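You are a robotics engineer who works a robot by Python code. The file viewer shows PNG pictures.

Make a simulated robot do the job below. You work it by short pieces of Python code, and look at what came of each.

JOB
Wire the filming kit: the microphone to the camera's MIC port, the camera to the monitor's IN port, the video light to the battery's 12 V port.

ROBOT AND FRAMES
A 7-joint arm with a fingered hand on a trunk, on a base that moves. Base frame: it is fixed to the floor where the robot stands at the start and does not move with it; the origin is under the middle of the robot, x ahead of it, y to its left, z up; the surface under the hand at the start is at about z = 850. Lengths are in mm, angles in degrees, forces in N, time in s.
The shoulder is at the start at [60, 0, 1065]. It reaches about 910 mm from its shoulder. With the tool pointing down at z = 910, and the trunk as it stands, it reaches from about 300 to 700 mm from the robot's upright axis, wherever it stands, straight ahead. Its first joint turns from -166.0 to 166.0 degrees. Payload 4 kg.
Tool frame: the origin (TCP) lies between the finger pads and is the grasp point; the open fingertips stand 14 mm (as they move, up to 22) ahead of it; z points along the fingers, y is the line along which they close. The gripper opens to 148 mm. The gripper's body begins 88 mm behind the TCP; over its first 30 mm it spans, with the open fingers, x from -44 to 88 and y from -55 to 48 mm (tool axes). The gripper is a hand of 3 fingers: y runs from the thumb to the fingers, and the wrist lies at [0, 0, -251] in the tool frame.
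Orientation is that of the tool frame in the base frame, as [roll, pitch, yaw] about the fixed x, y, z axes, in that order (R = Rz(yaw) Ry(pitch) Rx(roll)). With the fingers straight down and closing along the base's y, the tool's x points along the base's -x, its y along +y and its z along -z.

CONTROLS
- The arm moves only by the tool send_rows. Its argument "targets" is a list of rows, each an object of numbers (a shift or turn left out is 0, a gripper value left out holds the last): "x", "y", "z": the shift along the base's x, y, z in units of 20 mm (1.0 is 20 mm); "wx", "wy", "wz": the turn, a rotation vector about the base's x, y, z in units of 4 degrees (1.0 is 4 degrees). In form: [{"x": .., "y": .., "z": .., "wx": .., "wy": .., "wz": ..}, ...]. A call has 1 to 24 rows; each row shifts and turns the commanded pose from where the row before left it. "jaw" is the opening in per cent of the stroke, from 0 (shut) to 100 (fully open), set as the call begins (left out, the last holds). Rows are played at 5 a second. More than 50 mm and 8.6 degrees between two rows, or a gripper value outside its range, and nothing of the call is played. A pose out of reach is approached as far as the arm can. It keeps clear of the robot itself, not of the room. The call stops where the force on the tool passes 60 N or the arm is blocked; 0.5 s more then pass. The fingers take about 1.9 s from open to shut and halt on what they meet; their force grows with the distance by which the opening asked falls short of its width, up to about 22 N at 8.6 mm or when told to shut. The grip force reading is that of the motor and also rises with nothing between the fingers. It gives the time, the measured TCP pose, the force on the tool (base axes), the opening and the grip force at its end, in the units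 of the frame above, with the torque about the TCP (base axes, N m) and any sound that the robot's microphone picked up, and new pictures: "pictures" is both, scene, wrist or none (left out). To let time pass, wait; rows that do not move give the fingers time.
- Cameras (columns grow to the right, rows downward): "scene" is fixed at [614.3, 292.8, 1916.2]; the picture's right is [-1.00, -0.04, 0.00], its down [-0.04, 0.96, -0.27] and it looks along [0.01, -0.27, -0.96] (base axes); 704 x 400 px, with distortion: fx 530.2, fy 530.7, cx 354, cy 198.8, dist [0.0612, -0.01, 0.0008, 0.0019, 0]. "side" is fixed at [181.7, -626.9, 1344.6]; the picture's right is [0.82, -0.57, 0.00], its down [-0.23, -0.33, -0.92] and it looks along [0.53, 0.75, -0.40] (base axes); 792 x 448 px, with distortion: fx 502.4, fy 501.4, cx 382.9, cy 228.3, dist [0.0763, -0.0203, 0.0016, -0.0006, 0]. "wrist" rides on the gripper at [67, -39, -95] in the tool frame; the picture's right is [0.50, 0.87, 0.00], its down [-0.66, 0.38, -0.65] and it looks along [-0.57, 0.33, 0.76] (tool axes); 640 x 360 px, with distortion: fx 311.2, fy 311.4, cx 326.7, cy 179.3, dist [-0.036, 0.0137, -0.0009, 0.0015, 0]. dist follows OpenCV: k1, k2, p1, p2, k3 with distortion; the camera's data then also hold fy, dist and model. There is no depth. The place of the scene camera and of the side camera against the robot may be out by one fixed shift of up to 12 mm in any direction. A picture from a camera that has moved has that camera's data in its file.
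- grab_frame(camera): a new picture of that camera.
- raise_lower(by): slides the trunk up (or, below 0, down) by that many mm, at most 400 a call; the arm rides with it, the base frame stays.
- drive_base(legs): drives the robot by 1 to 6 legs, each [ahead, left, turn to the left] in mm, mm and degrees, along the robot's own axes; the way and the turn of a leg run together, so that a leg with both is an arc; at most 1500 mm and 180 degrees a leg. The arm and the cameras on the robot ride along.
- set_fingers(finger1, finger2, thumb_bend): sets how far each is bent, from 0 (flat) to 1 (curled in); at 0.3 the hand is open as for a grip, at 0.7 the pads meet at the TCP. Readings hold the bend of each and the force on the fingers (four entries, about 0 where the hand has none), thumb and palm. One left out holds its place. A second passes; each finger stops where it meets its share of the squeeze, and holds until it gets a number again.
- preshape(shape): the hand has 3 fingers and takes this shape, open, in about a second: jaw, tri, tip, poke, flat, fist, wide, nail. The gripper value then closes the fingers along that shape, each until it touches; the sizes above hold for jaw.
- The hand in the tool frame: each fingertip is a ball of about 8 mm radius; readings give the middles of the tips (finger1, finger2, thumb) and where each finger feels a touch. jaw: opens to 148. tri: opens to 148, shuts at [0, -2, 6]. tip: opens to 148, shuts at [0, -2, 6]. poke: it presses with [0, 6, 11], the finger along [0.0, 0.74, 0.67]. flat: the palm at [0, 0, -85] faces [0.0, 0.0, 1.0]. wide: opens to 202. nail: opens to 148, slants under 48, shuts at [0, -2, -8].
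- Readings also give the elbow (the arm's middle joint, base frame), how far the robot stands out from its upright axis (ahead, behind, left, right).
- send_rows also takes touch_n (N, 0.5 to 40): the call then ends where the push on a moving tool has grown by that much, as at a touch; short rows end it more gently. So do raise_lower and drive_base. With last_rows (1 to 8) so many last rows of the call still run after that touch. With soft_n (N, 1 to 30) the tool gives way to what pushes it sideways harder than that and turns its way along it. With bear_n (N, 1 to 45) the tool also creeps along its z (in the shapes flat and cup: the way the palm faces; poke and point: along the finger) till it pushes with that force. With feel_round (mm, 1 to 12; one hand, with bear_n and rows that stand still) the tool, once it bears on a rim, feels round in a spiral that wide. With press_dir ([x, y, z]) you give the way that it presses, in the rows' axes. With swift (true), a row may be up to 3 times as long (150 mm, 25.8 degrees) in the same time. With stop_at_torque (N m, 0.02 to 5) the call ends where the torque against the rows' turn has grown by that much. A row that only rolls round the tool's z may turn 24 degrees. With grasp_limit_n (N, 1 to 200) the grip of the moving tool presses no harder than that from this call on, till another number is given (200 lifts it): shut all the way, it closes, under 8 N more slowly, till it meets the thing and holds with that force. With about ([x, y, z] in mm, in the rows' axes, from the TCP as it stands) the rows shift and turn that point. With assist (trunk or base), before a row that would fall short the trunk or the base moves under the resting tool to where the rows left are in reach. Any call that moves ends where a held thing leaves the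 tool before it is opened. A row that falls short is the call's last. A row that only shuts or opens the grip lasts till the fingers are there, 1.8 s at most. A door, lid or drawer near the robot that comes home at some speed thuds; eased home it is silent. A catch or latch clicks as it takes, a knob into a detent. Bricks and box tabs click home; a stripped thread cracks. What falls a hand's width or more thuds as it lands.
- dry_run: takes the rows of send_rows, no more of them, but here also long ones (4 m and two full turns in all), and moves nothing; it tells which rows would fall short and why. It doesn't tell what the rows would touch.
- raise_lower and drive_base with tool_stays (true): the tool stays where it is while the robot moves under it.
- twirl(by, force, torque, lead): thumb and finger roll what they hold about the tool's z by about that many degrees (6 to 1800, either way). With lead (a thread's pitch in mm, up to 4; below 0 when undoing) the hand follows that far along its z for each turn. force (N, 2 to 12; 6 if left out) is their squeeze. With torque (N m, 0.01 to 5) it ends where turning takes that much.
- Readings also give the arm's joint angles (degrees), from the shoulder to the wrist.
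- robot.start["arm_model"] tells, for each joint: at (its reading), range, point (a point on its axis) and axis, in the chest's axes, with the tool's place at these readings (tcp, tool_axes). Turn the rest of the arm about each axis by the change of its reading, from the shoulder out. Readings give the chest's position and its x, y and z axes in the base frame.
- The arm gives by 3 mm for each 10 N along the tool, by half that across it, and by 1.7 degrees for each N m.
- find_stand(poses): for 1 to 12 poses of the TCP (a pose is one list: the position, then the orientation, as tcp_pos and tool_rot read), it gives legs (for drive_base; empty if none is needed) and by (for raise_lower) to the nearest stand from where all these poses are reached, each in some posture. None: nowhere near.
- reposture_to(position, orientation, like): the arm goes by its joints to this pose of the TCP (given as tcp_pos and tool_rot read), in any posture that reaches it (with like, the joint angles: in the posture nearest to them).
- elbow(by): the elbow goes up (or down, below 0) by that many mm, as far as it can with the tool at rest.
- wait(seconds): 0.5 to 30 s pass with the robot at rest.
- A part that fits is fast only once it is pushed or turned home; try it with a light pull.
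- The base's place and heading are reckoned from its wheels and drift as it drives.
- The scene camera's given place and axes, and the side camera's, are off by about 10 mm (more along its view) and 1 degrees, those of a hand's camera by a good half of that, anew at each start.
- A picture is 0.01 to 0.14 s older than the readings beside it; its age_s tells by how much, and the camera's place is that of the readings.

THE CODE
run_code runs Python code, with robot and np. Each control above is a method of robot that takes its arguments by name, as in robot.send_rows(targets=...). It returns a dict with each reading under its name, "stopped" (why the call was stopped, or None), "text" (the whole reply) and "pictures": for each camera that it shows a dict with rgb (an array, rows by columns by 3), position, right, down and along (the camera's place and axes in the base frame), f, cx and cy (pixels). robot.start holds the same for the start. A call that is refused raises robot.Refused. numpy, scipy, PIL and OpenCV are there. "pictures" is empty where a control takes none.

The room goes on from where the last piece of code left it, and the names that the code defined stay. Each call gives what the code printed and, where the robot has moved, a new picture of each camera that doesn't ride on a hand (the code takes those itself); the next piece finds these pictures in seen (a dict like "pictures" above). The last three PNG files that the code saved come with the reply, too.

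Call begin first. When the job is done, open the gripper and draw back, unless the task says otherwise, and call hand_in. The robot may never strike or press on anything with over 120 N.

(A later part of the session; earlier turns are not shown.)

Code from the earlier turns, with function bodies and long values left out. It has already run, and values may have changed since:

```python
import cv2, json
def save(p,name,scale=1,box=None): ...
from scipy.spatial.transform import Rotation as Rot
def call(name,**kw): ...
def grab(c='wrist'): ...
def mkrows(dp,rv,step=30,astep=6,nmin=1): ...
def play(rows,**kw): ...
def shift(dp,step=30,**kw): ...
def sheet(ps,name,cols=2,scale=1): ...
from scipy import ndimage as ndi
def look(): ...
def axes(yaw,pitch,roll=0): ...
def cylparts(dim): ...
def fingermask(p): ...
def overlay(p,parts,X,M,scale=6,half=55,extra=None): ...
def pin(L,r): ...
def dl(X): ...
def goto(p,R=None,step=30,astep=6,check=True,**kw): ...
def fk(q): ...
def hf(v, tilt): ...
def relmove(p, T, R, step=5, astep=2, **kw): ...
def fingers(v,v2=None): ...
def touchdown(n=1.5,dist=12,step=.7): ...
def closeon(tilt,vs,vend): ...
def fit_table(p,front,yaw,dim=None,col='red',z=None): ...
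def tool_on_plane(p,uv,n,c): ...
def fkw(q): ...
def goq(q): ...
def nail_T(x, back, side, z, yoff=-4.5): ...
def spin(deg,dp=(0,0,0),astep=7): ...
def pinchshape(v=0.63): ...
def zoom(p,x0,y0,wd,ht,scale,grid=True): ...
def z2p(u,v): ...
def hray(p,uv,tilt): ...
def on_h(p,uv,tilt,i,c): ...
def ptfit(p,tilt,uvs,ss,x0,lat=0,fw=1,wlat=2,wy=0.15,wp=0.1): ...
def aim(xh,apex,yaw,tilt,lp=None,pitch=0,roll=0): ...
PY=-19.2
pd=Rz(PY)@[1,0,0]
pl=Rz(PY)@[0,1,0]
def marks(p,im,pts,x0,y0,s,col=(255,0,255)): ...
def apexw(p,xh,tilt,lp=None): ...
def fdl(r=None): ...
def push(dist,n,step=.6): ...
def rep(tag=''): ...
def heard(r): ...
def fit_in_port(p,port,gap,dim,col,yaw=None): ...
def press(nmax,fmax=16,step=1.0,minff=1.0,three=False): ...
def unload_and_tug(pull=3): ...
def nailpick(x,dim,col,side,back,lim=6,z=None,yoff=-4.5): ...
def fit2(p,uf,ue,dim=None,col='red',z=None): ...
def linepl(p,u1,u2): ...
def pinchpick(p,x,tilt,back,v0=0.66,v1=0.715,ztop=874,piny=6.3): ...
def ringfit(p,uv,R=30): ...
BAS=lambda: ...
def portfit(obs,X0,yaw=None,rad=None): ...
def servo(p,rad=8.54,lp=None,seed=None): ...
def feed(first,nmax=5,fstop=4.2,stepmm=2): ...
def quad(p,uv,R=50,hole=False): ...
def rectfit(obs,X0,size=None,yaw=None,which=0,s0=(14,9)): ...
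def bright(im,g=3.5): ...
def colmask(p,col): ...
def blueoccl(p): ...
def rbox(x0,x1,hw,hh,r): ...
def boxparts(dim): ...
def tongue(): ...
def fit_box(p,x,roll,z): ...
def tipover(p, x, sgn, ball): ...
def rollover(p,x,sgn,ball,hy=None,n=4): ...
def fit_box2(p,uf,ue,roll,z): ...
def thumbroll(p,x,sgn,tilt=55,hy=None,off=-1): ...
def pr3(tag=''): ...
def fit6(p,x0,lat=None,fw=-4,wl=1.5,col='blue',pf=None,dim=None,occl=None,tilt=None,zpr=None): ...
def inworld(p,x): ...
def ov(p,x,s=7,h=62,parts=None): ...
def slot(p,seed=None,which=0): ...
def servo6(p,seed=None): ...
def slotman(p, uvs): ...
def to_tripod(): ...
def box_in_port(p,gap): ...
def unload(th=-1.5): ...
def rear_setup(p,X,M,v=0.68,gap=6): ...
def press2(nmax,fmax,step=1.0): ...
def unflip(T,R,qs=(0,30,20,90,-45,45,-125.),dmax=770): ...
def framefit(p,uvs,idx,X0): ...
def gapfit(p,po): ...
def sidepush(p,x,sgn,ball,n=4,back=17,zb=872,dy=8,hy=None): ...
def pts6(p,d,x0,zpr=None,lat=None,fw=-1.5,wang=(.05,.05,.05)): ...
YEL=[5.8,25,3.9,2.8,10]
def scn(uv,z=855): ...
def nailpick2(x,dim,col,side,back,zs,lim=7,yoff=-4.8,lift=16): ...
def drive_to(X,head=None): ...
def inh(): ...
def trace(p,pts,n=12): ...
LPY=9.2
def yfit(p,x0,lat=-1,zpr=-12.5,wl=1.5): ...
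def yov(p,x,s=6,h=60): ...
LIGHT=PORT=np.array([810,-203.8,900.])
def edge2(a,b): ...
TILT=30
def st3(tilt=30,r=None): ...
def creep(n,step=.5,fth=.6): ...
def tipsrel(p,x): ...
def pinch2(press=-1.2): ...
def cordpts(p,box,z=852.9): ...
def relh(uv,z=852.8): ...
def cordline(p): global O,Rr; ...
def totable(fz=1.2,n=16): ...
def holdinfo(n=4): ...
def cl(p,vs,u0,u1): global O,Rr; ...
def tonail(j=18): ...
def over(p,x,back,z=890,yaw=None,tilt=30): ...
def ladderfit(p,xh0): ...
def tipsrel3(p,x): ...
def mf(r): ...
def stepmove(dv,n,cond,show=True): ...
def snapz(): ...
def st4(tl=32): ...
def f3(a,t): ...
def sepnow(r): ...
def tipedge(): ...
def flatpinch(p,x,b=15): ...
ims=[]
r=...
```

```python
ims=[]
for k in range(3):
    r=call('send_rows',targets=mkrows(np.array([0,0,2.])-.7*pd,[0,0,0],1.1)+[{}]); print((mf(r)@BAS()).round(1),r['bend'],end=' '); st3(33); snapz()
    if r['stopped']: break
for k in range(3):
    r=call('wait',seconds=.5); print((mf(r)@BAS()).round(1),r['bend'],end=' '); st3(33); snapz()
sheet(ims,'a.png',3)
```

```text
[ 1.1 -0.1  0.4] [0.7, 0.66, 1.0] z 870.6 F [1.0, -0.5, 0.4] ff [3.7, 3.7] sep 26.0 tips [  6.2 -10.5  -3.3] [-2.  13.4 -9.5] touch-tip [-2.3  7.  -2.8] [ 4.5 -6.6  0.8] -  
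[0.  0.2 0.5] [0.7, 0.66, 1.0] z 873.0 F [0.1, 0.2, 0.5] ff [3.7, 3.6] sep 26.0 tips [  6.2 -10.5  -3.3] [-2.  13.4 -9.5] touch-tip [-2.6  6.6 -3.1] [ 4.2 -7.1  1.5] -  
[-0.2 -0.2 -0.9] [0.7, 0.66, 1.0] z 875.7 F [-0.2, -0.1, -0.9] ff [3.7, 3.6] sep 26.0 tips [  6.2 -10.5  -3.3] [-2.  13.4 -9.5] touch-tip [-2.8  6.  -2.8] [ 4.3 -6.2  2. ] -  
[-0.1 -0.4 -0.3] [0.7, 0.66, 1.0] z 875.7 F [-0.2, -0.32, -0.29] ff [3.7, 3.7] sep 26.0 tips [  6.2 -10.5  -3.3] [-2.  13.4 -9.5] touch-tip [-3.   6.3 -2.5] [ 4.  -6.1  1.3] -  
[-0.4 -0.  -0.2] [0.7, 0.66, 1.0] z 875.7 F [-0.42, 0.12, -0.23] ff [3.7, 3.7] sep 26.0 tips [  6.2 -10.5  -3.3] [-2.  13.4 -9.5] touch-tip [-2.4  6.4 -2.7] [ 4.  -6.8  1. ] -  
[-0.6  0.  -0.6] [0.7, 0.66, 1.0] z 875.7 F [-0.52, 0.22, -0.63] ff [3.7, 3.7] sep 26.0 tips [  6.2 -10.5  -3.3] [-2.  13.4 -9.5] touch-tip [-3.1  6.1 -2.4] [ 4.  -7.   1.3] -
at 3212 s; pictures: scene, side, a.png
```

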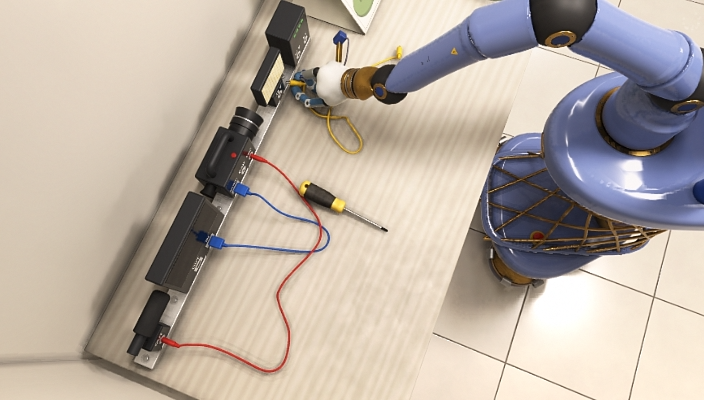

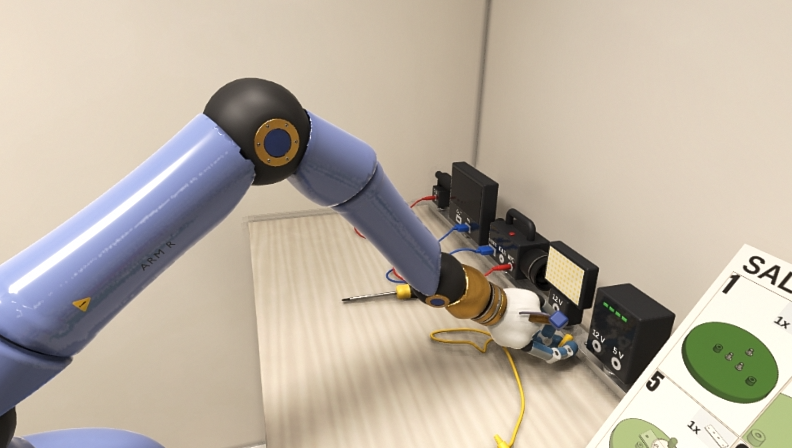

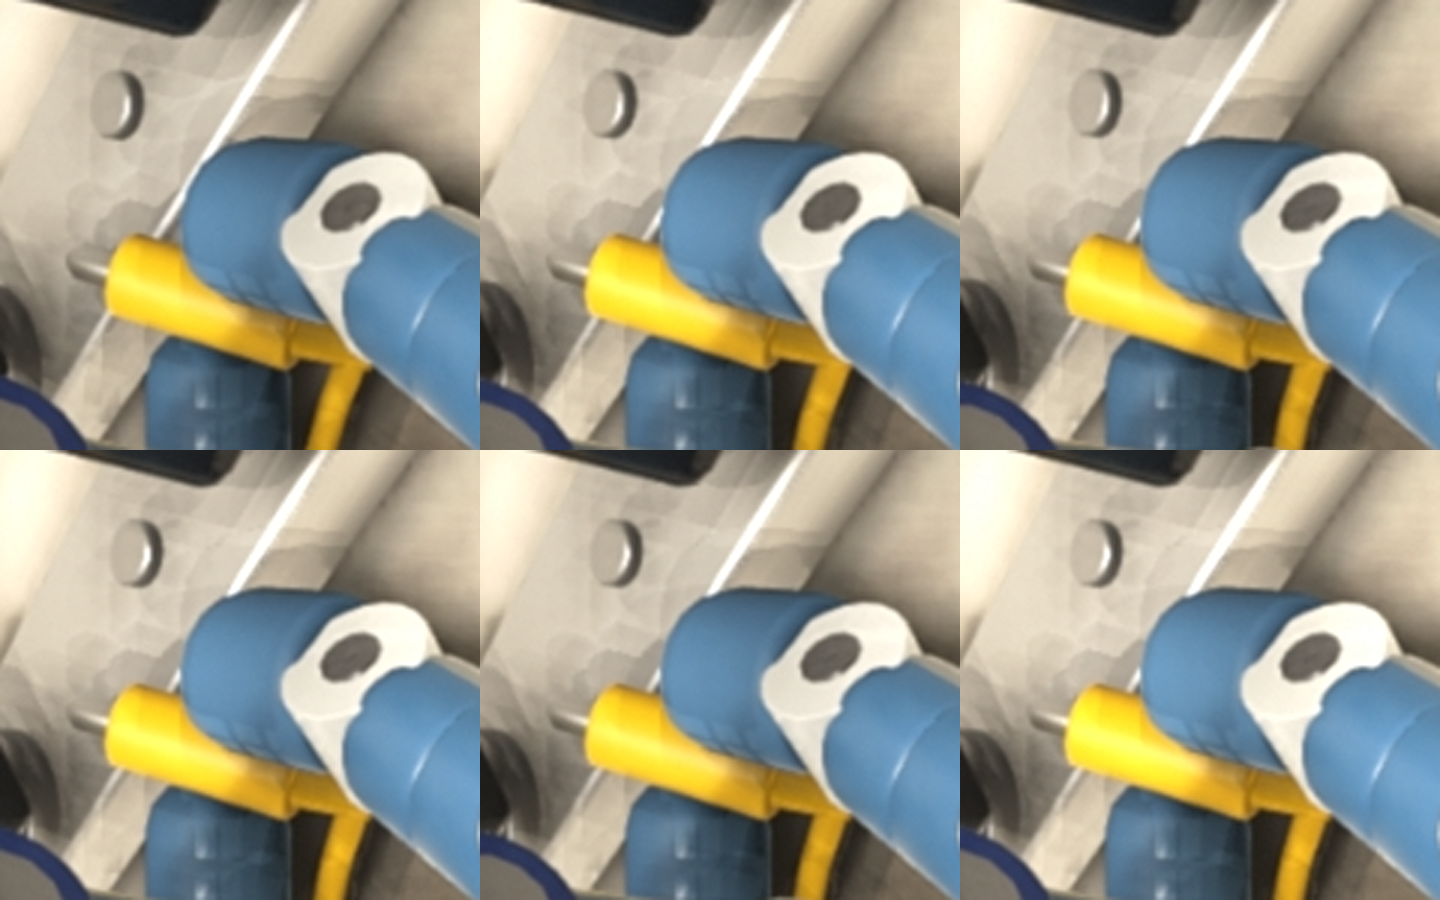

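```python
tt=[]
for i in range(8):
    r=call('send_rows',targets=[{}]); tt.append([hf(x,30) for x in r['touch'][:2]])
tt=np.mean(tt,0); tp=np.array([hf(x,30) for x in r['fingertips'][:2]]); print(tt.round(1),tp.round(1),np.linalg.norm(tt[1]-tt[0]))
p=look(); x1=yfit(p,np.array([17,9,-9.,27,-3]),lat=9,zpr=-9,wl=.3); print(x1); save(yov(p,x1,6),'a.png')
```

```text
[[ 3.6 -4.1 -6.3]
 [ 1.5  7.1 -8.5]] [[  6.  -10.5  -3.6]
 [ -2.5  13.4  -9.4]] 11.619124859471992
[17.3  7.2 -7.1 19.   3.5  0. ]
at 3215 s; pictures: scene, side, a.png
```

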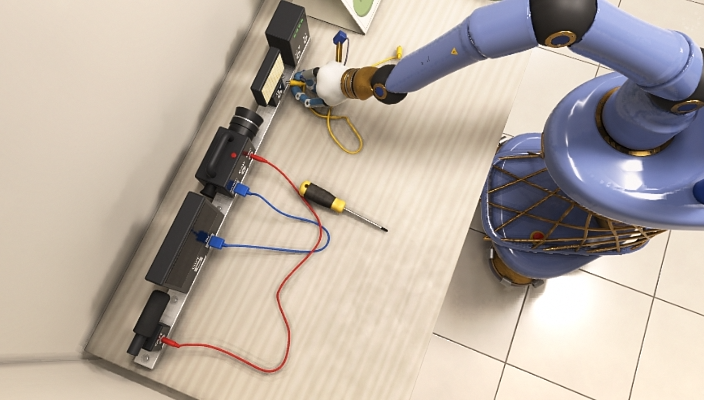

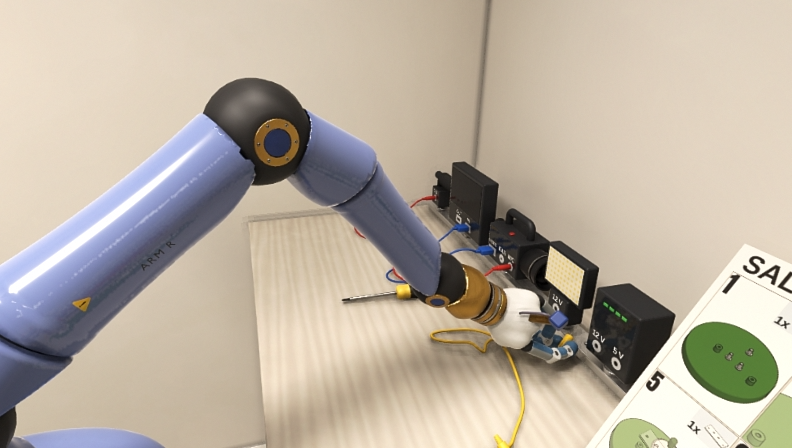

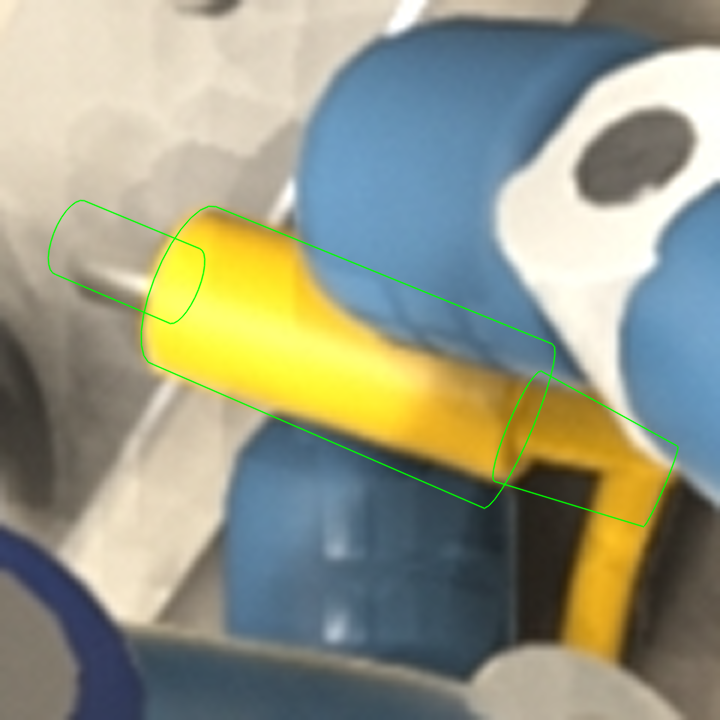

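```python
def yfit2(p,x0,mid,wl=1.0):
    x=fit6(p,np.r_[x0[:5],0],lat=mid[1],fw=mid[0],wl=wl,col='yellow',pf=cylparts,dim=YEL,occl=fingermask,zpr=mid[2]); x[5]=0; return x
MID=tt.mean(0); ims=[]
for x0 in ([17,9,-8.,28,-3],[17,10,-11.,33,-10]):
    for wl in (1.0,.2):
        x1=yfit2(p,np.array(x0),MID,wl); a=axes(x1[3],x1[4])[:,0]; print(x1,'b',(x1[:3]-MID)@a,'off',(MID-x1[:3]-((MID-x1[:3])@a)*a).round(1)); ims.append(yov(p,x1,4))
sheet(ims,'a.png')
```

```text
[17.   6.7 -6.6 19.3  2.2  0. ] b 15.468978884447907 off [ 0.1 -0.2 -0.1]
[16.9  6.8 -6.7 20.1  0.5  0. ] b 15.365854689822957 off [ 0.  -0.  -0.5]
[17.   6.9 -6.8 20.1  1.5  0. ] b 15.508098828897785 off [ 0.  -0.1 -0.2]
[17.1  7.3 -7.3 20.7  1.5  0. ] b 15.706145432262643 off [ 0.1 -0.2  0.3]
at 3215 s; pictures: a.png
```

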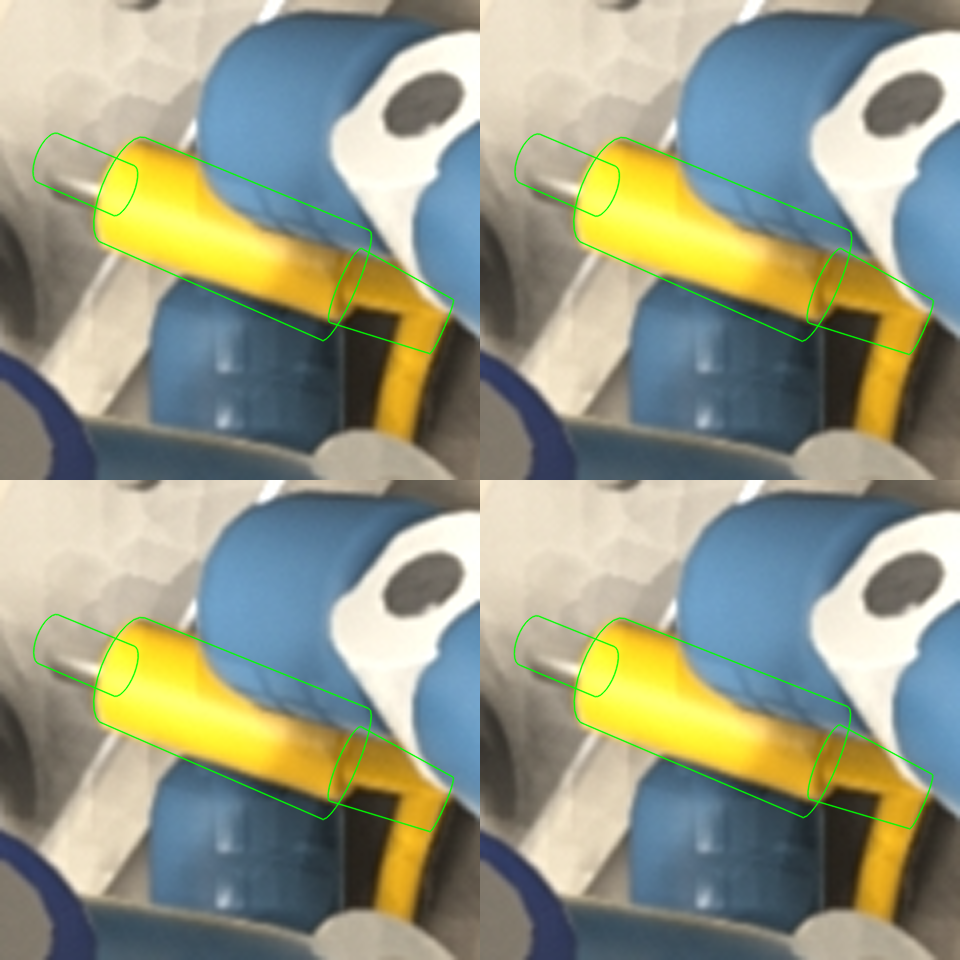

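```python
def occ_poly(polys):
    def oc(p):
        m=np.zeros(p['rgb'].shape[:2],np.uint8)
        for P in polys: cv2.fillPoly(m,[np.array(P,np.int32)],1)
        c=p['rgb'].astype(np.float32); bl=(c[...,2]-c[...,0]>18)
        L,n=ndi.label(bl); l=L[130,352]
        return (m>0)|ndi.binary_dilation(L==l,iterations=2) if l else m>0
    return oc
save(zoom(p,270,100,130,110,8),'a.png')
```

```text
at 3215 s; pictures: a.png
```

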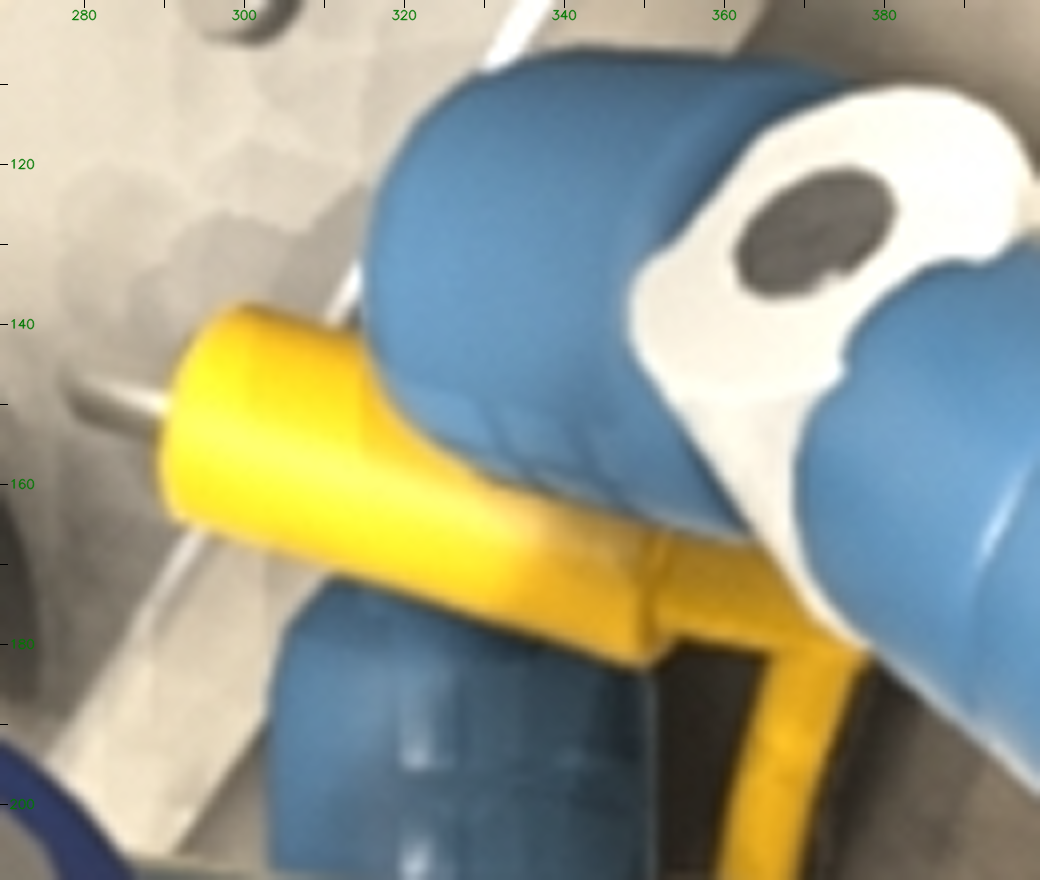

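```python
OCC=occ_poly([[(363,178),(363,230),(400,230),(400,100),(345,100),(345,140),(363,166)]])
def yfit2(p,x0,mid,wl=1.0,oc=None):
    x=fit6(p,np.r_[x0[:5],0],lat=mid[1],fw=mid[0],wl=wl,col='yellow',pf=cylparts,dim=YEL,occl=oc or OCC,zpr=mid[2]); x[5]=0; return x
ims=[]
for x0 in ([17,7,-7.,22,2],[17,10,-11.,33,-10]):
    for wl in (1.0,.1):
        x1=yfit2(p,np.array(x0),MID,wl); a=axes(x1[3],x1[4])[:,0]; print(x1,'b',(x1[:3]-MID)@a,'off',(MID-x1[:3]-((MID-x1[:3])@a)*a).round(1),'dot tips',a@(tp[1]-tp[0])/26); ims.append(yov(p,x1,4))
sheet(ims,'a.png')
```

```text
[16.9  7.8 -7.8 26.6  0.5  0. ] b 15.743229830181397 off [-0.3  0.7  0.5] dot tips 0.11691713993128781
[16.8  7.5 -7.3 26.8  0.5  0. ] b 15.45534553275734 off [-0.5  0.9  0. ] dot tips 0.11950933528799493
[16.9  7.8 -7.7 26.4  0.9  0. ] b 15.72728307118438 off [-0.3  0.7  0.6] dot tips 0.1121275870517776
[16.8  7.9 -8.  27.6 -1.3  0. ] b 15.678754810204701 off [-0.4  0.8  0.2] dot tips 0.14026301835537833
at 3215 s; pictures: a.png
```

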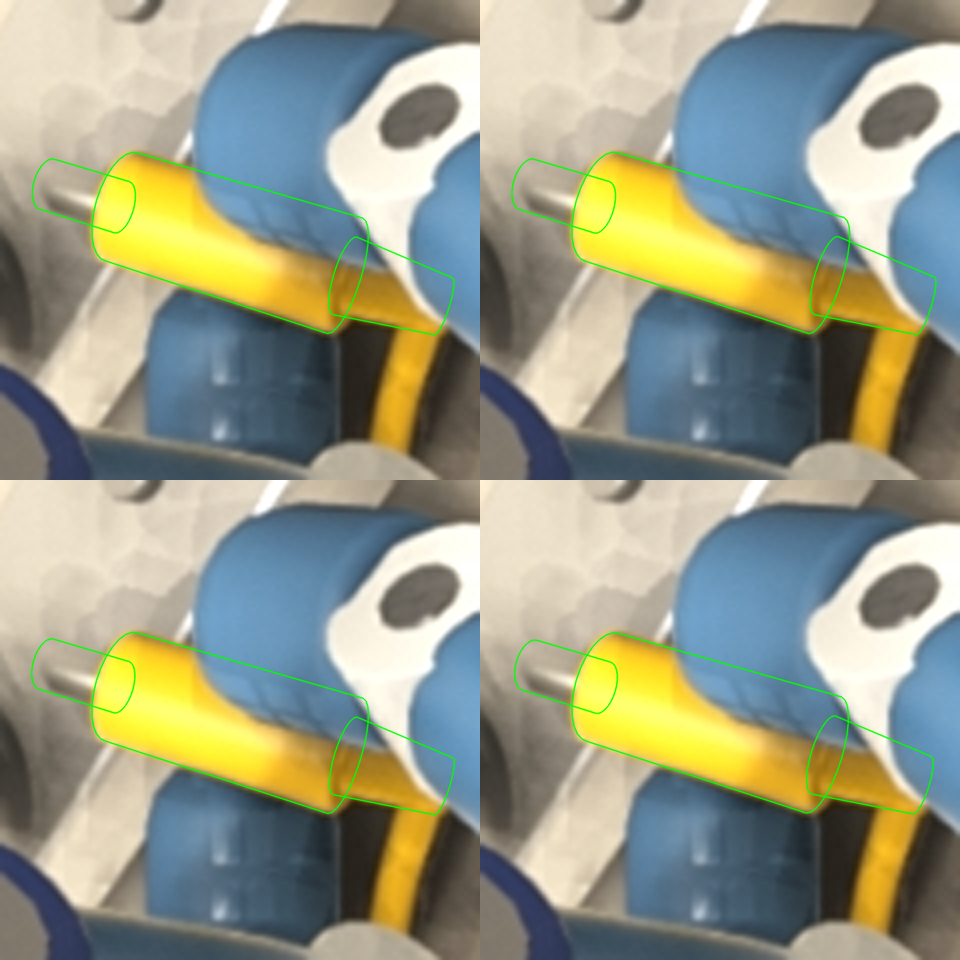

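```python
xh=np.array([16.9,7.8,-7.7,26.5,0.5,0]); PORT=LIGHT.copy()
r=play(mkrows(-22*pd+np.array([0,0,12.]),[0,0,0],4)); st3(30)
T,R=aim(xh,PORT-22*pd,PY,TILT,lp=LPY); print(dl(T),Rot.from_matrix(R).as_euler('xyz',degrees=True))
if not r['stopped']:
    r=goto(T,R,step=5,astep=2.2); r=call('wait',seconds=.6); st3(30)
p=look(); save(p,'a.png',2); save(yov(p,xh,5),'b.png')
```

```text
z 887.0 F [0.4, -0.7, -0.9] ff [3.7, 3.7] sep 26.0 tips [  6.  -10.5  -3.6] [-2.5 13.4 -9.4] touch-tip [-3.1  6.8 -2.1] [ 4.9 -6.2  0.7] -  
[781.8  78.6 907.9] [-150.4   -0.2 -135.7]
z 907.6 F [0.02, -0.42, -0.2] ff [3.8, 3.6] sep 24.2 tips [ 5.9 -8.8 -4.7] [-2.5 13.4 -9.4] touch-tip [-2.7  4.6 -1.2] [ 3.7 -6.   1.1] -
at 3221 s; pictures: scene, side, a.png, b.png
```

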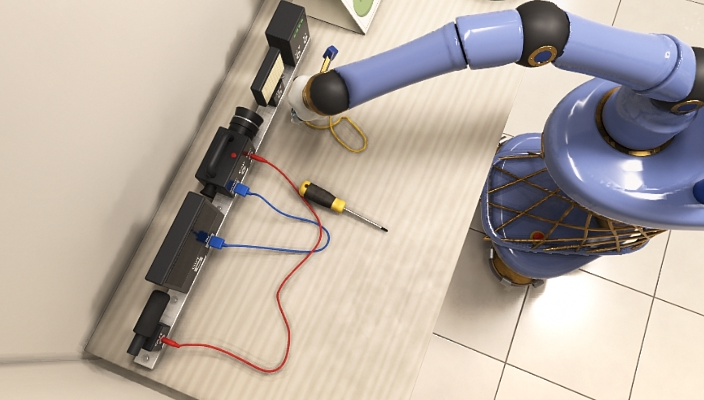

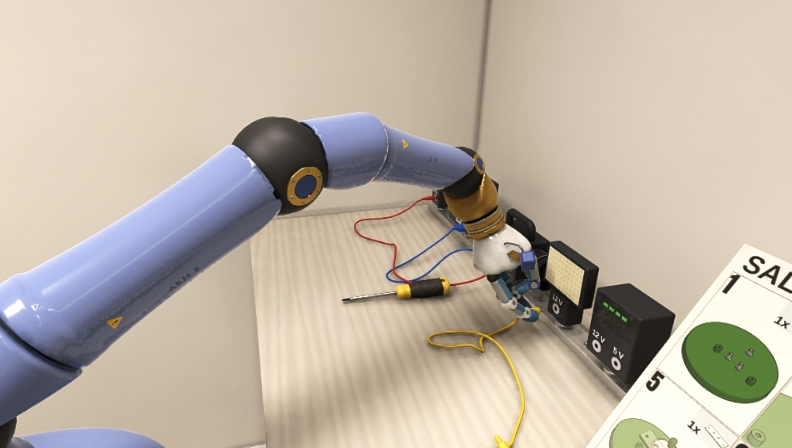

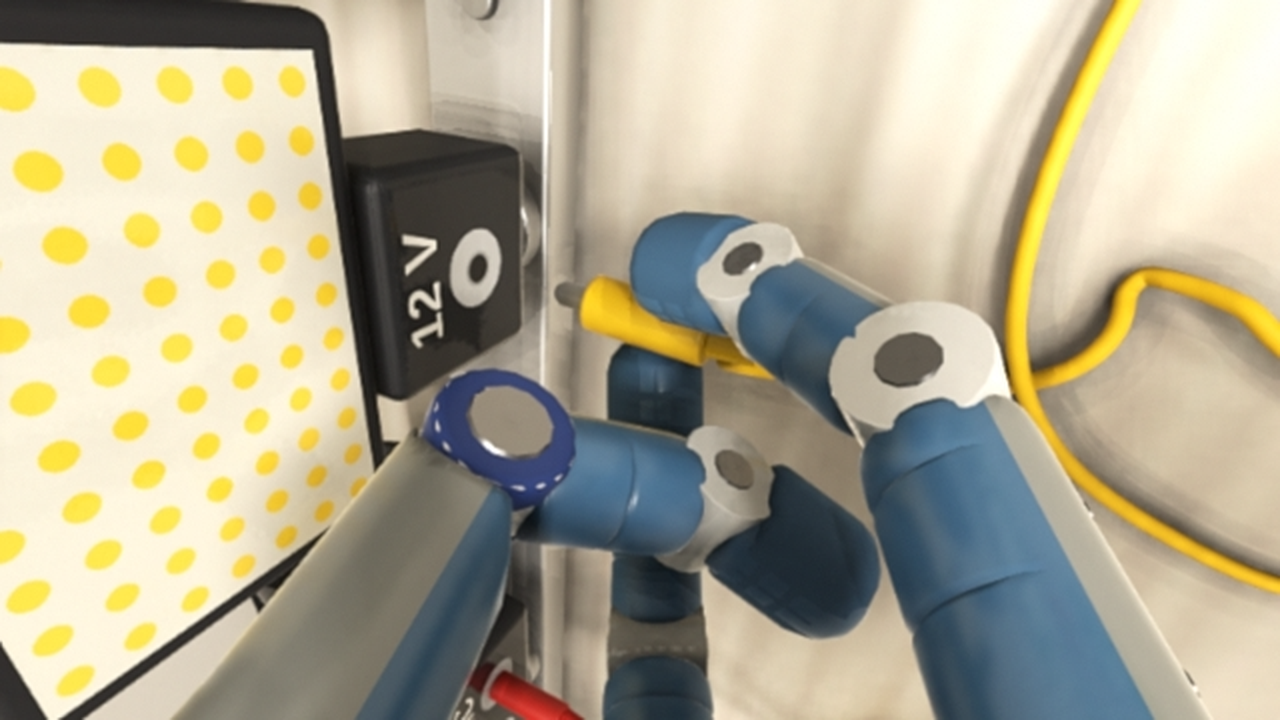

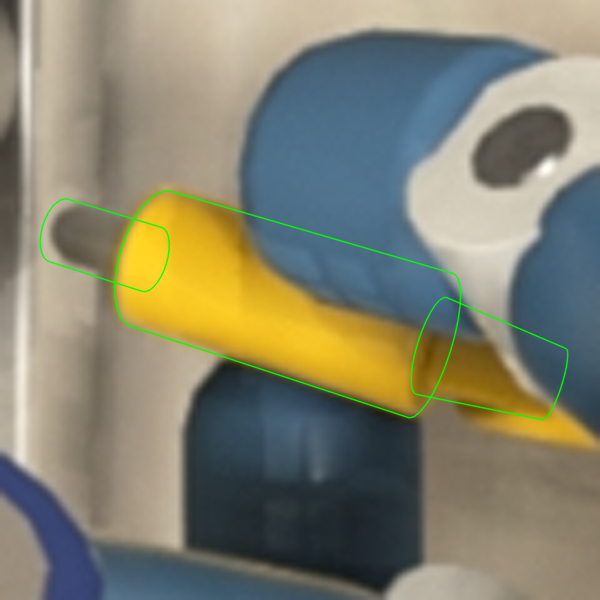

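```python
OCC=occ_poly([[(357,177),(357,230),(400,230),(400,100),(345,100),(345,140),(360,166)]])
def touchmid(n=8):
    tt=[]
    for i in range(n):
        r=call('send_rows',targets=[{}]); tt.append([hf(x,30) for x in r['touch'][:2]])
    return np.mean(tt,0)
tt=touchmid(); print(tt.round(1),tt.mean(0)); ps=[look() for i in range(3)]
xs=np.array([yfit2(q,xh,(MID+tt.mean(0))/2,.3) for q in ps]); print(xs.round(1)); xh=xs.mean(0); p=ps[-1]
po,A=servo(p,8.54,LPY); print(dl(po))
T,R=aim(xh,po-8*pd,PY,TILT,lp=LPY); r=relmove(p,T,R,step=2.5); r=call('wait',seconds=.8); st3(30); p=look(); po,A=servo(p,8.54,LPY); print(dl(po))
X,M,e=inworld(p,xh); print(e); save(overlay(p,cylparts(YEL)+pin(LPY,2.75),X,M,6,75,extra=[po,A+((po-A)@pd)*pd]),'a.png')
```

```text
[[ 3.6 -4.  -6. ]
 [ 1.5  7.  -8.3]] [ 2.6  1.5 -7.1]
[[17.1  8.4 -8.9 28.  -2.5  0. ]
 [17.2  8.4 -8.9 27.9 -2.1  0. ]
 [17.   8.1 -8.4 27.8 -1.7  0. ]]
port [ 807.  -203.6  902.4  -18.9    8.5] 0.21 port-apex [19.9 -1.2  2.9]
[828.6  77.5 902.4]
z 909.6 F [0.18, -0.08, -0.27] ff [3.5, 3.6] sep 24.2 tips [ 5.9 -8.8 -4.7] [-2.5 13.4 -9.4] touch-tip [-2.3  5.4 -1.9] [ 4.5 -6.6  1.6] -  
port [ 807.7 -204.   901.8  -19.     8.5] 0.24 port-apex [ 8.8 -0.1 -0.2]
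[829.5  77.3 901.8]
[-19.   -0.   -0.1]
at 3226 s; pictures: scene, side, a.png
```

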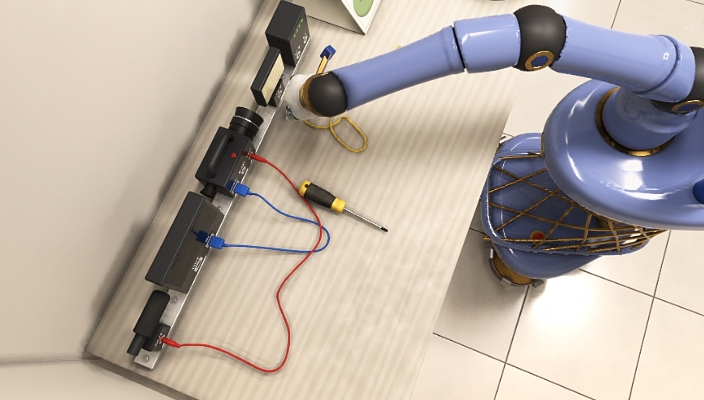

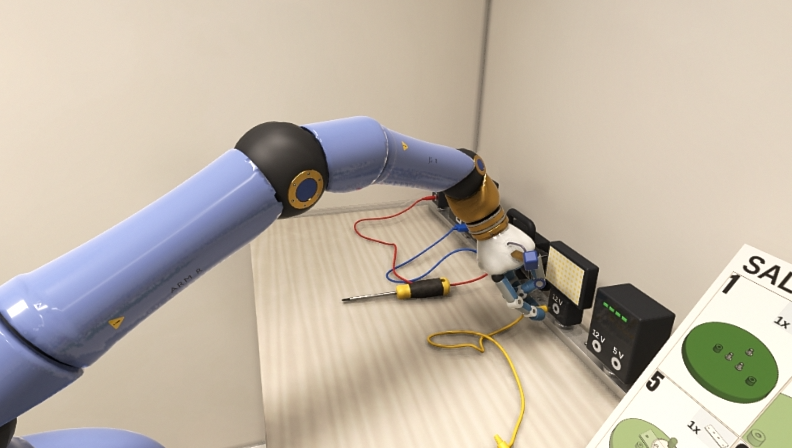

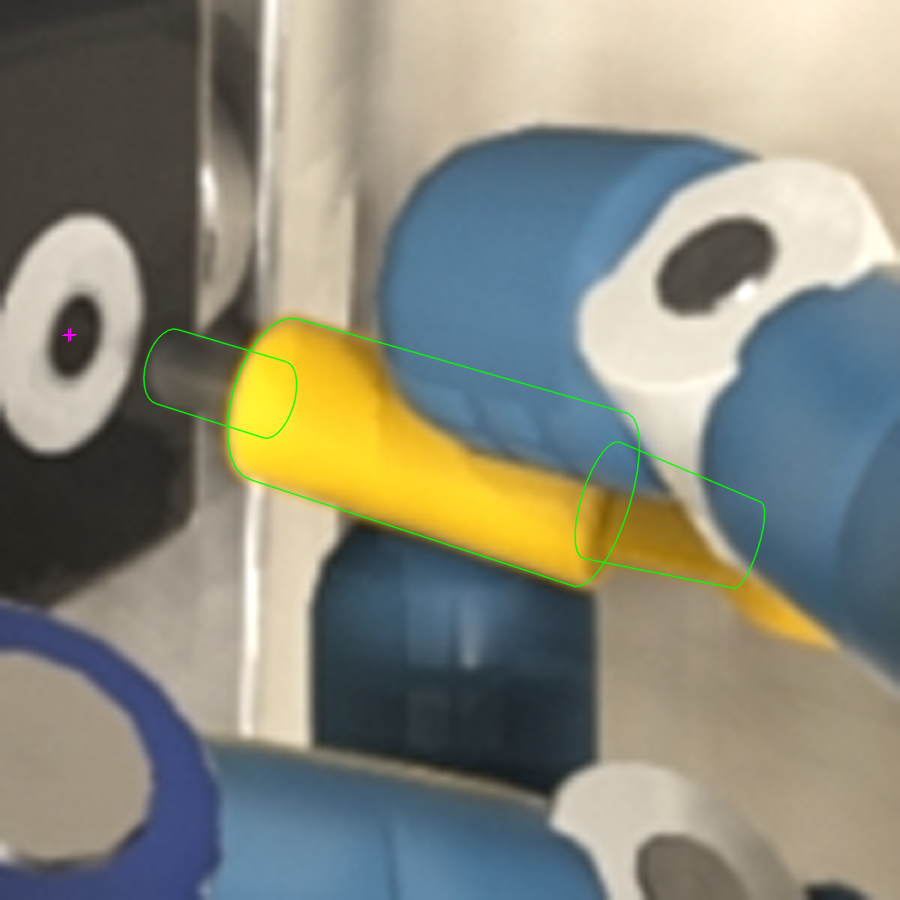

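```python
T,R=aim(xh,po-2.2*pd,PY,TILT,lp=LPY); r=relmove(p,T,R,step=1.5); r=call('wait',seconds=.8); st3(30); p=look()
try:
    po2,A=servo(p,8.54,LPY)
except AssertionError as e: print(e)
X,M,e=inworld(p,xh); ima=overlay(p,cylparts(YEL)+pin(LPY,2.75),X,M,5,70,extra=[po]); print('apex vs earlier port',(po-apexw(p,xh,TILT,LPY))@BAS())
save(ima,'a.png')
```

```text
z 909.3 F [0.03, -0.21, -0.36] ff [3.6, 3.8] sep 24.2 tips [ 5.9 -8.8 -4.7] [-2.5 13.4 -9.4] touch-tip [-2.5  4.5 -1.4] [ 3.6 -6.5  1.2] -  
port [ 825.8 -201.3  882.4  -18.3    8.5] 2.19 port-apex [ 17.4   9.3 -19.7]
port fit is off
apex vs earlier port [ 1.3  0.8 -0.3]
at 3228 s; pictures: scene, side, a.png
```

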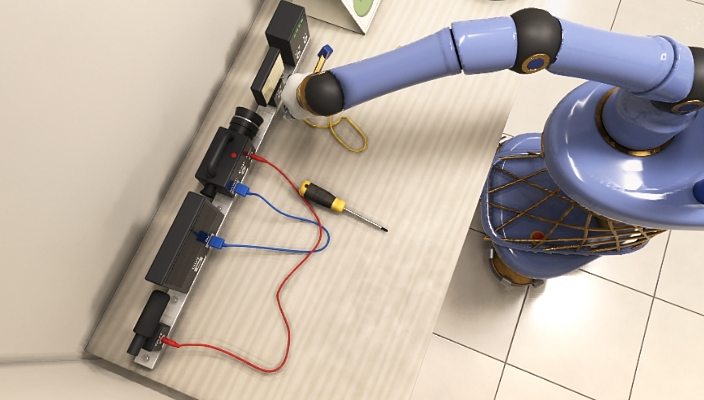

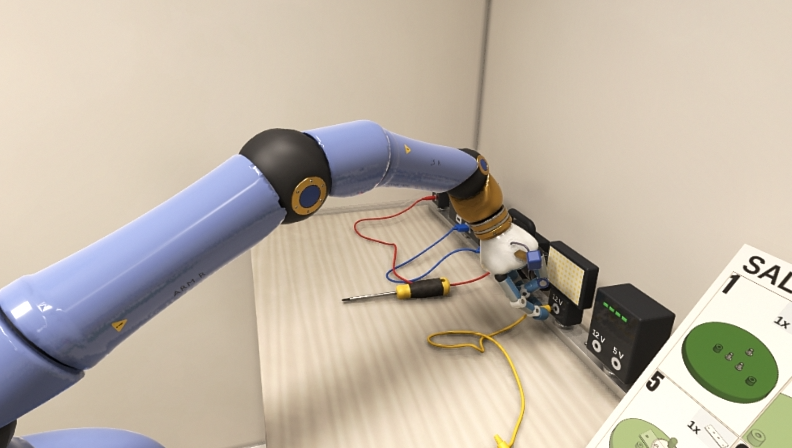

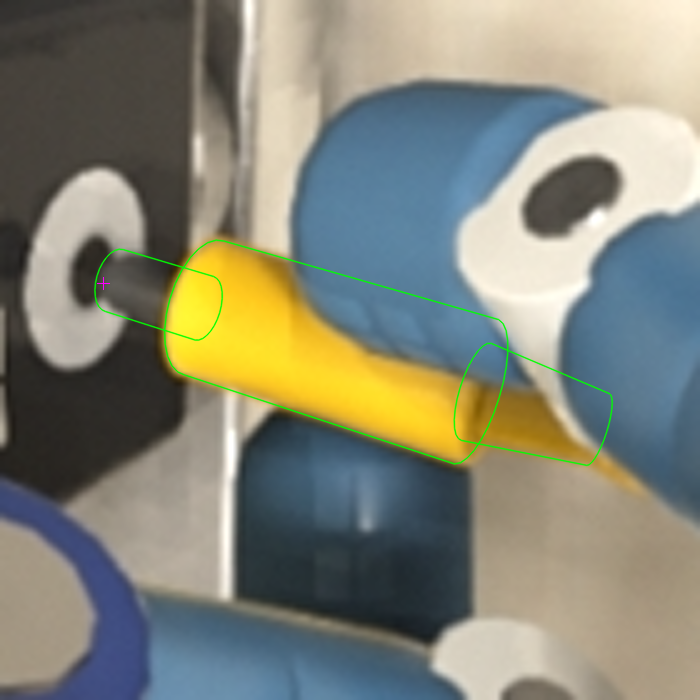

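```python
def creep2(n,step=.5,fth=1.0,lat=np.zeros(3)):
    r=call('wait',seconds=.6); F0=np.array(r['mean force'])*0
    for i in range(n):
        r=call('send_rows',targets=mkrows(step*pd+lat,[0,0,0],.7)+[{}]*3); heard(r)
        F=(mf(r)-F0)@BAS(); ff=np.array(r['finger forces']); ims.append(zoom(grab(),250,100,150,110,2.4,False))
        print(i,'tcp',((np.array(r['tcp_pos'])-PORT)@BAS()).round(1),'F',F.round(1),'ff',ff[:2],r['bend'][:2])
        if F[0]<-fth or r['stopped'] or min(ff[:2])<1.5: break
    return look()
ims=[]; r=shift(-.3*pl,step=1); p=creep2(12,.6,1.3); sheet(ims,'a.png',4)
```

```text
0 tcp [-31.7   0.8   8.8] F [-0.1 -0.2 -0.4] ff [3.6 3.6] [0.7, 0.66]
1 tcp [-30.6  -0.2   9.9] F [ 0.2 -0.  -0.1] ff [3.6 3.7] [0.7, 0.66]
2 tcp [-30.6  -0.1   9.6] F [ 0.1  0.3 -0.3] ff [3.7 3.7] [0.7, 0.66]
3 tcp [-29.1   0.8   8.7] F [-0.2 -0.3 -0.2] ff [3.6 3.7] [0.7, 0.66]
4 tcp [-29.1   0.8   8.7] F [0.1 0.2 0. ] ff [3.6 3.7] [0.7, 0.66]
5 tcp [-27.9   1.    9.8] F [-0.2  0.2 -0.4] ff [3.6 3.7] [0.7, 0.66]
6 tcp [-27.9   1.    9.8] F [ 0.  -0.1 -0.4] ff [3.6 3.7] [0.7, 0.66]
7 tcp [-27.1  -0.    9.7] F [-1.6 -0.2 -0.4] ff [3.9 3.7] [0.7, 0.66]
at 3237 s; pictures: scene, side, a.png
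```

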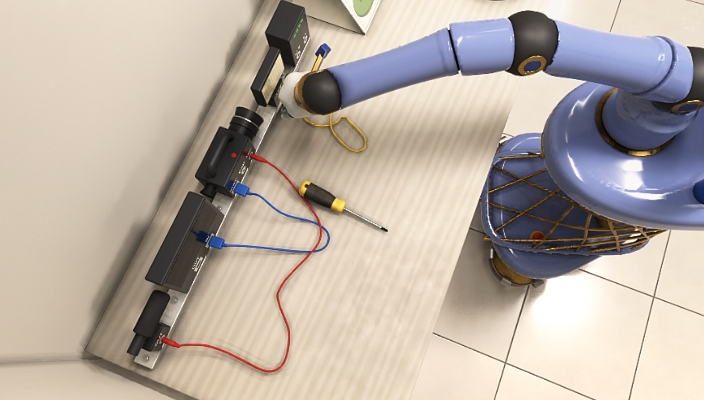

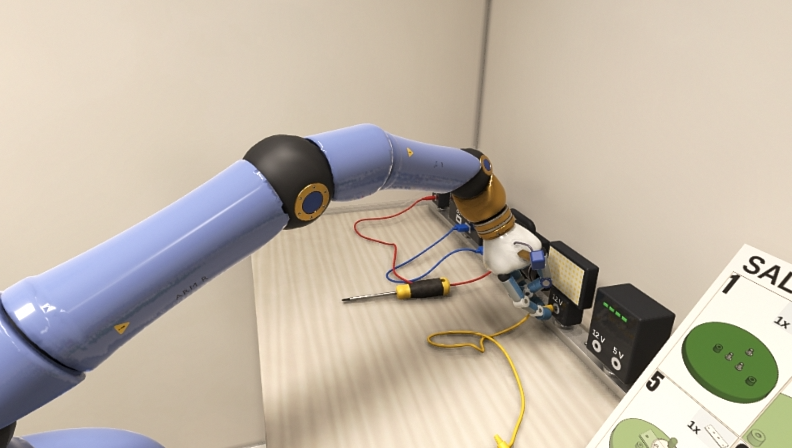

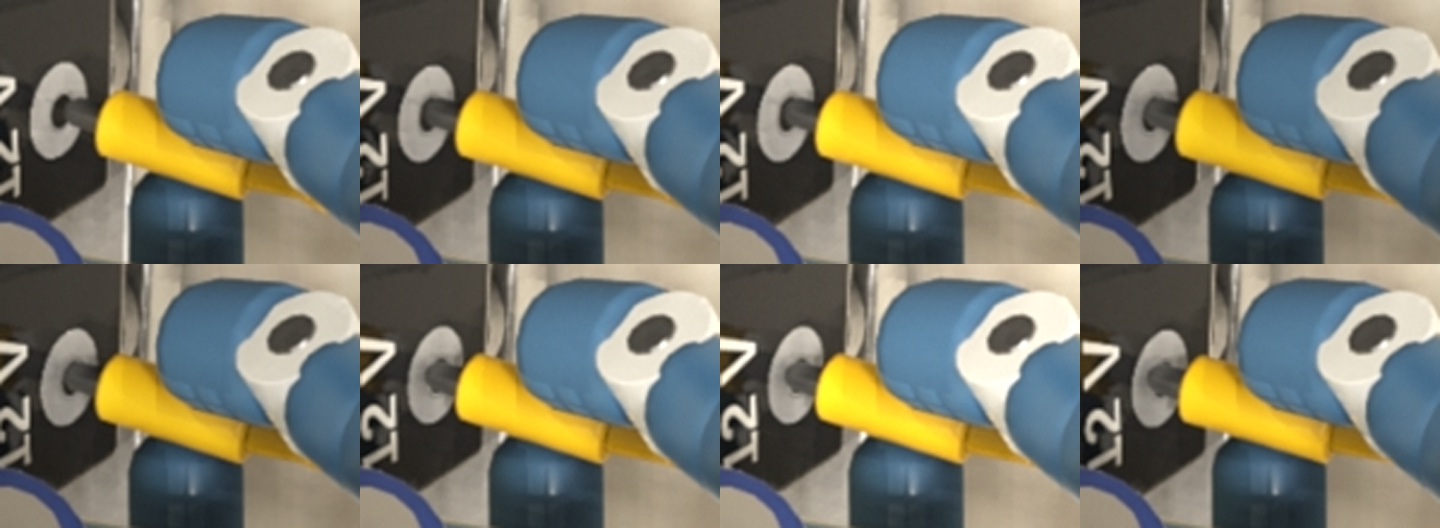

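```python
ims=[zoom(p,255,115,80,70,7,False)]
for i in range(3):
    r=call('send_rows',targets=mkrows(.5*pd,[0,0,0],.7)+[{}]*3); heard(r); F=mf(r)@BAS(); print(i,((np.array(r['tcp_pos'])-PORT)@BAS()).round(1),'F',F.round(1),end=' '); st3(30)
    ims.append(zoom(grab(),255,115,80,70,7,False))
    if F[0]<-3.0: break
sheet(ims,'a.png',2)
```

```text
0 [-27.1  -0.    9.7] F [-1.4 -0.4 -0. ] z 909.7 F [-1.48, 0.13, -0.01] ff [3.9, 4.0] sep 24.1 tips [ 6.3 -9.8 -4.3] [-2.4 12.1 -9.4] touch-tip [-2.8  5.9 -1.9] [ 3.  -4.7  0.7] -  
1 [-26.6   2.1   8.9] F [-2.3 -0.  -0.4] z 908.9 F [-2.16, 0.7, -0.4] ff [4.0, 3.7] sep 24.8 tips [  4.2 -11.2  -4.4] [-2.4 12.1 -9.4] touch-tip [-1.1  5.8 -1.8] [ 3.5 -5.1  0.5] -  
2 [-25.8   0.8  10.3] F [-2.3  0.2 -0.3] z 910.3 F [-2.13, 0.92, -0.28] ff [3.8, 3.7] sep 24.8 tips [  4.2 -11.2  -4.4] [-2.4 12.1 -9.4] touch-tip [-0.   6.5 -2. ] [ 1.3 -5.7 -0.1] -
at 3240 s; pictures: scene, side, a.png
```

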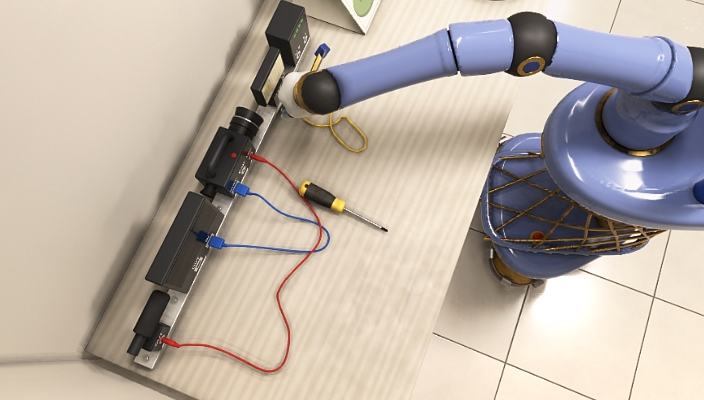

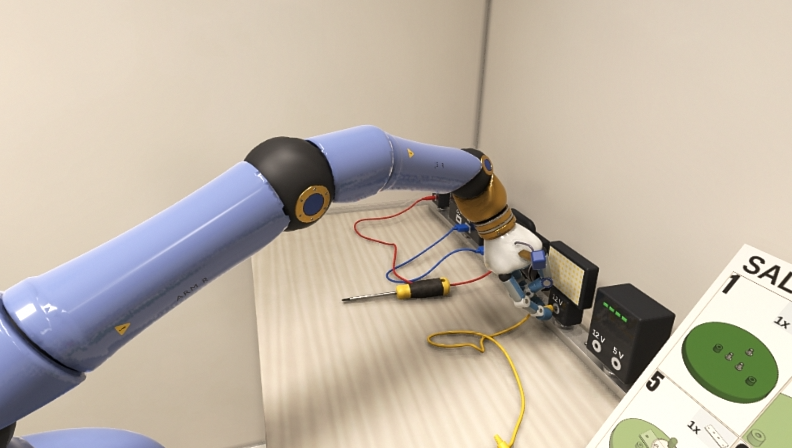

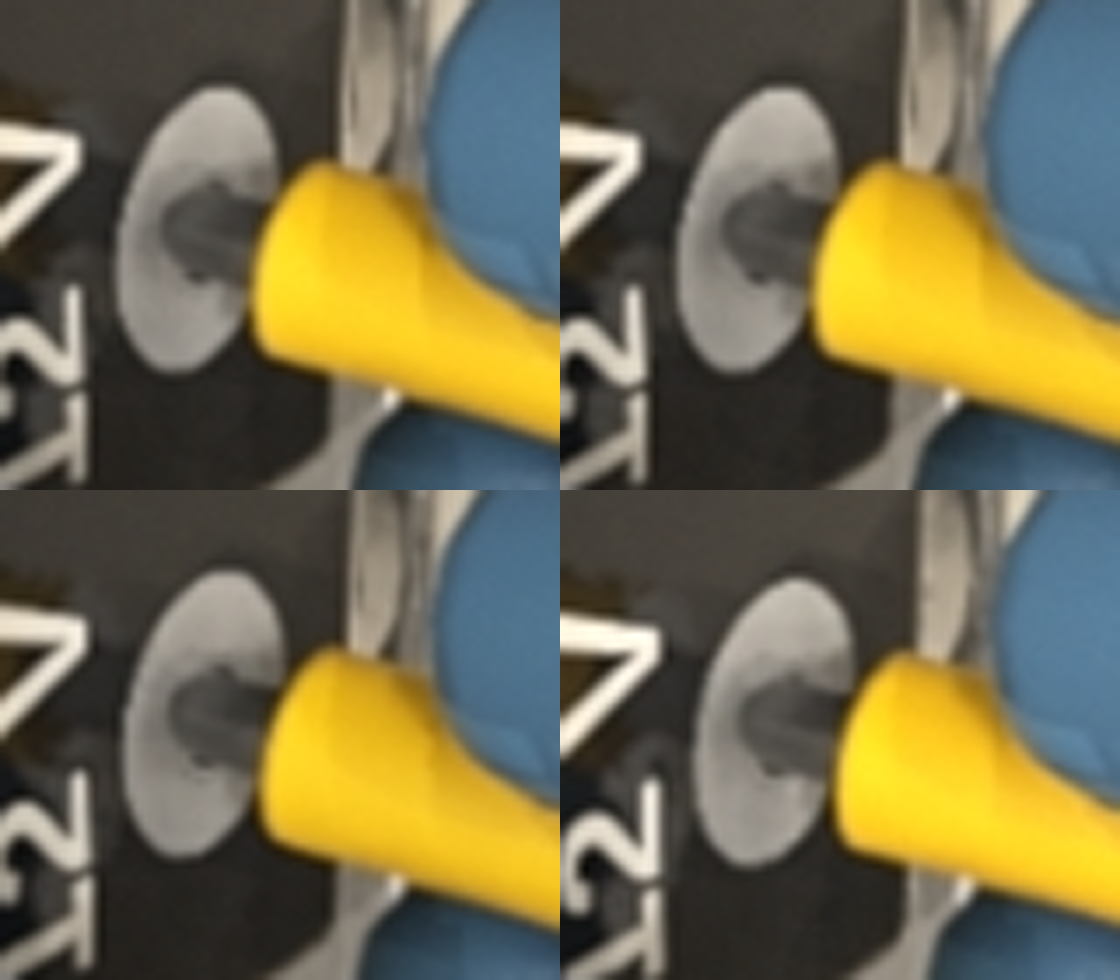

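```python
r=call('send_rows',targets=mkrows(-5.5*pd,[0,0,0],.8)+[{}]*3); st3(30)
ps=[look() for i in range(3)]; p=ps[-1]; tt=touchmid(); print(tt.round(1),tt.mean(0))
xs=np.array([yfit2(q,xh,tt.mean(0),.5) for q in ps]); print(xs.round(1)); xh=xs.mean(0)
S=[grab('side') for i in range(6)]; s=dict(S[0]); s['rgb']=np.mean([q['rgb'] for q in S],0).astype(np.uint8)
save(zoom(s,525,290,50,40,18),'b.png'); X,M,e=inworld(p,xh); print(e,dl(X),dl(apexw(p,xh,TILT,LPY))); save(overlay(p,cylparts(YEL)+pin(LPY,2.75),X,M,6,70),'a.png')
```

```text
z 910.9 F [0.09, 0.17, -0.24] ff [3.9, 3.7] sep 23.3 tips [ 5.8 -9.3 -5. ] [-2.4 12.1 -9.4] touch-tip [-2.2  5.3 -0.7] [ 3.1 -4.9 -0.6] -  
[[ 3.6 -5.  -5.8]
 [ 0.7  7.  -8.6]] [ 2.2  1.  -7.2]
[[16.7  7.  -7.3 26.1  2.3  0. ]
 [16.7  7.  -7.3 26.   2.4  0. ]
 [16.7  6.9 -7.2 25.8  2.6  0. ]]
[-21.4   4.6   0.1] [818.6  75.8 902.3] [827.8  75.5 903. ]
at 3245 s; pictures: scene, side, b.png, a.png
```

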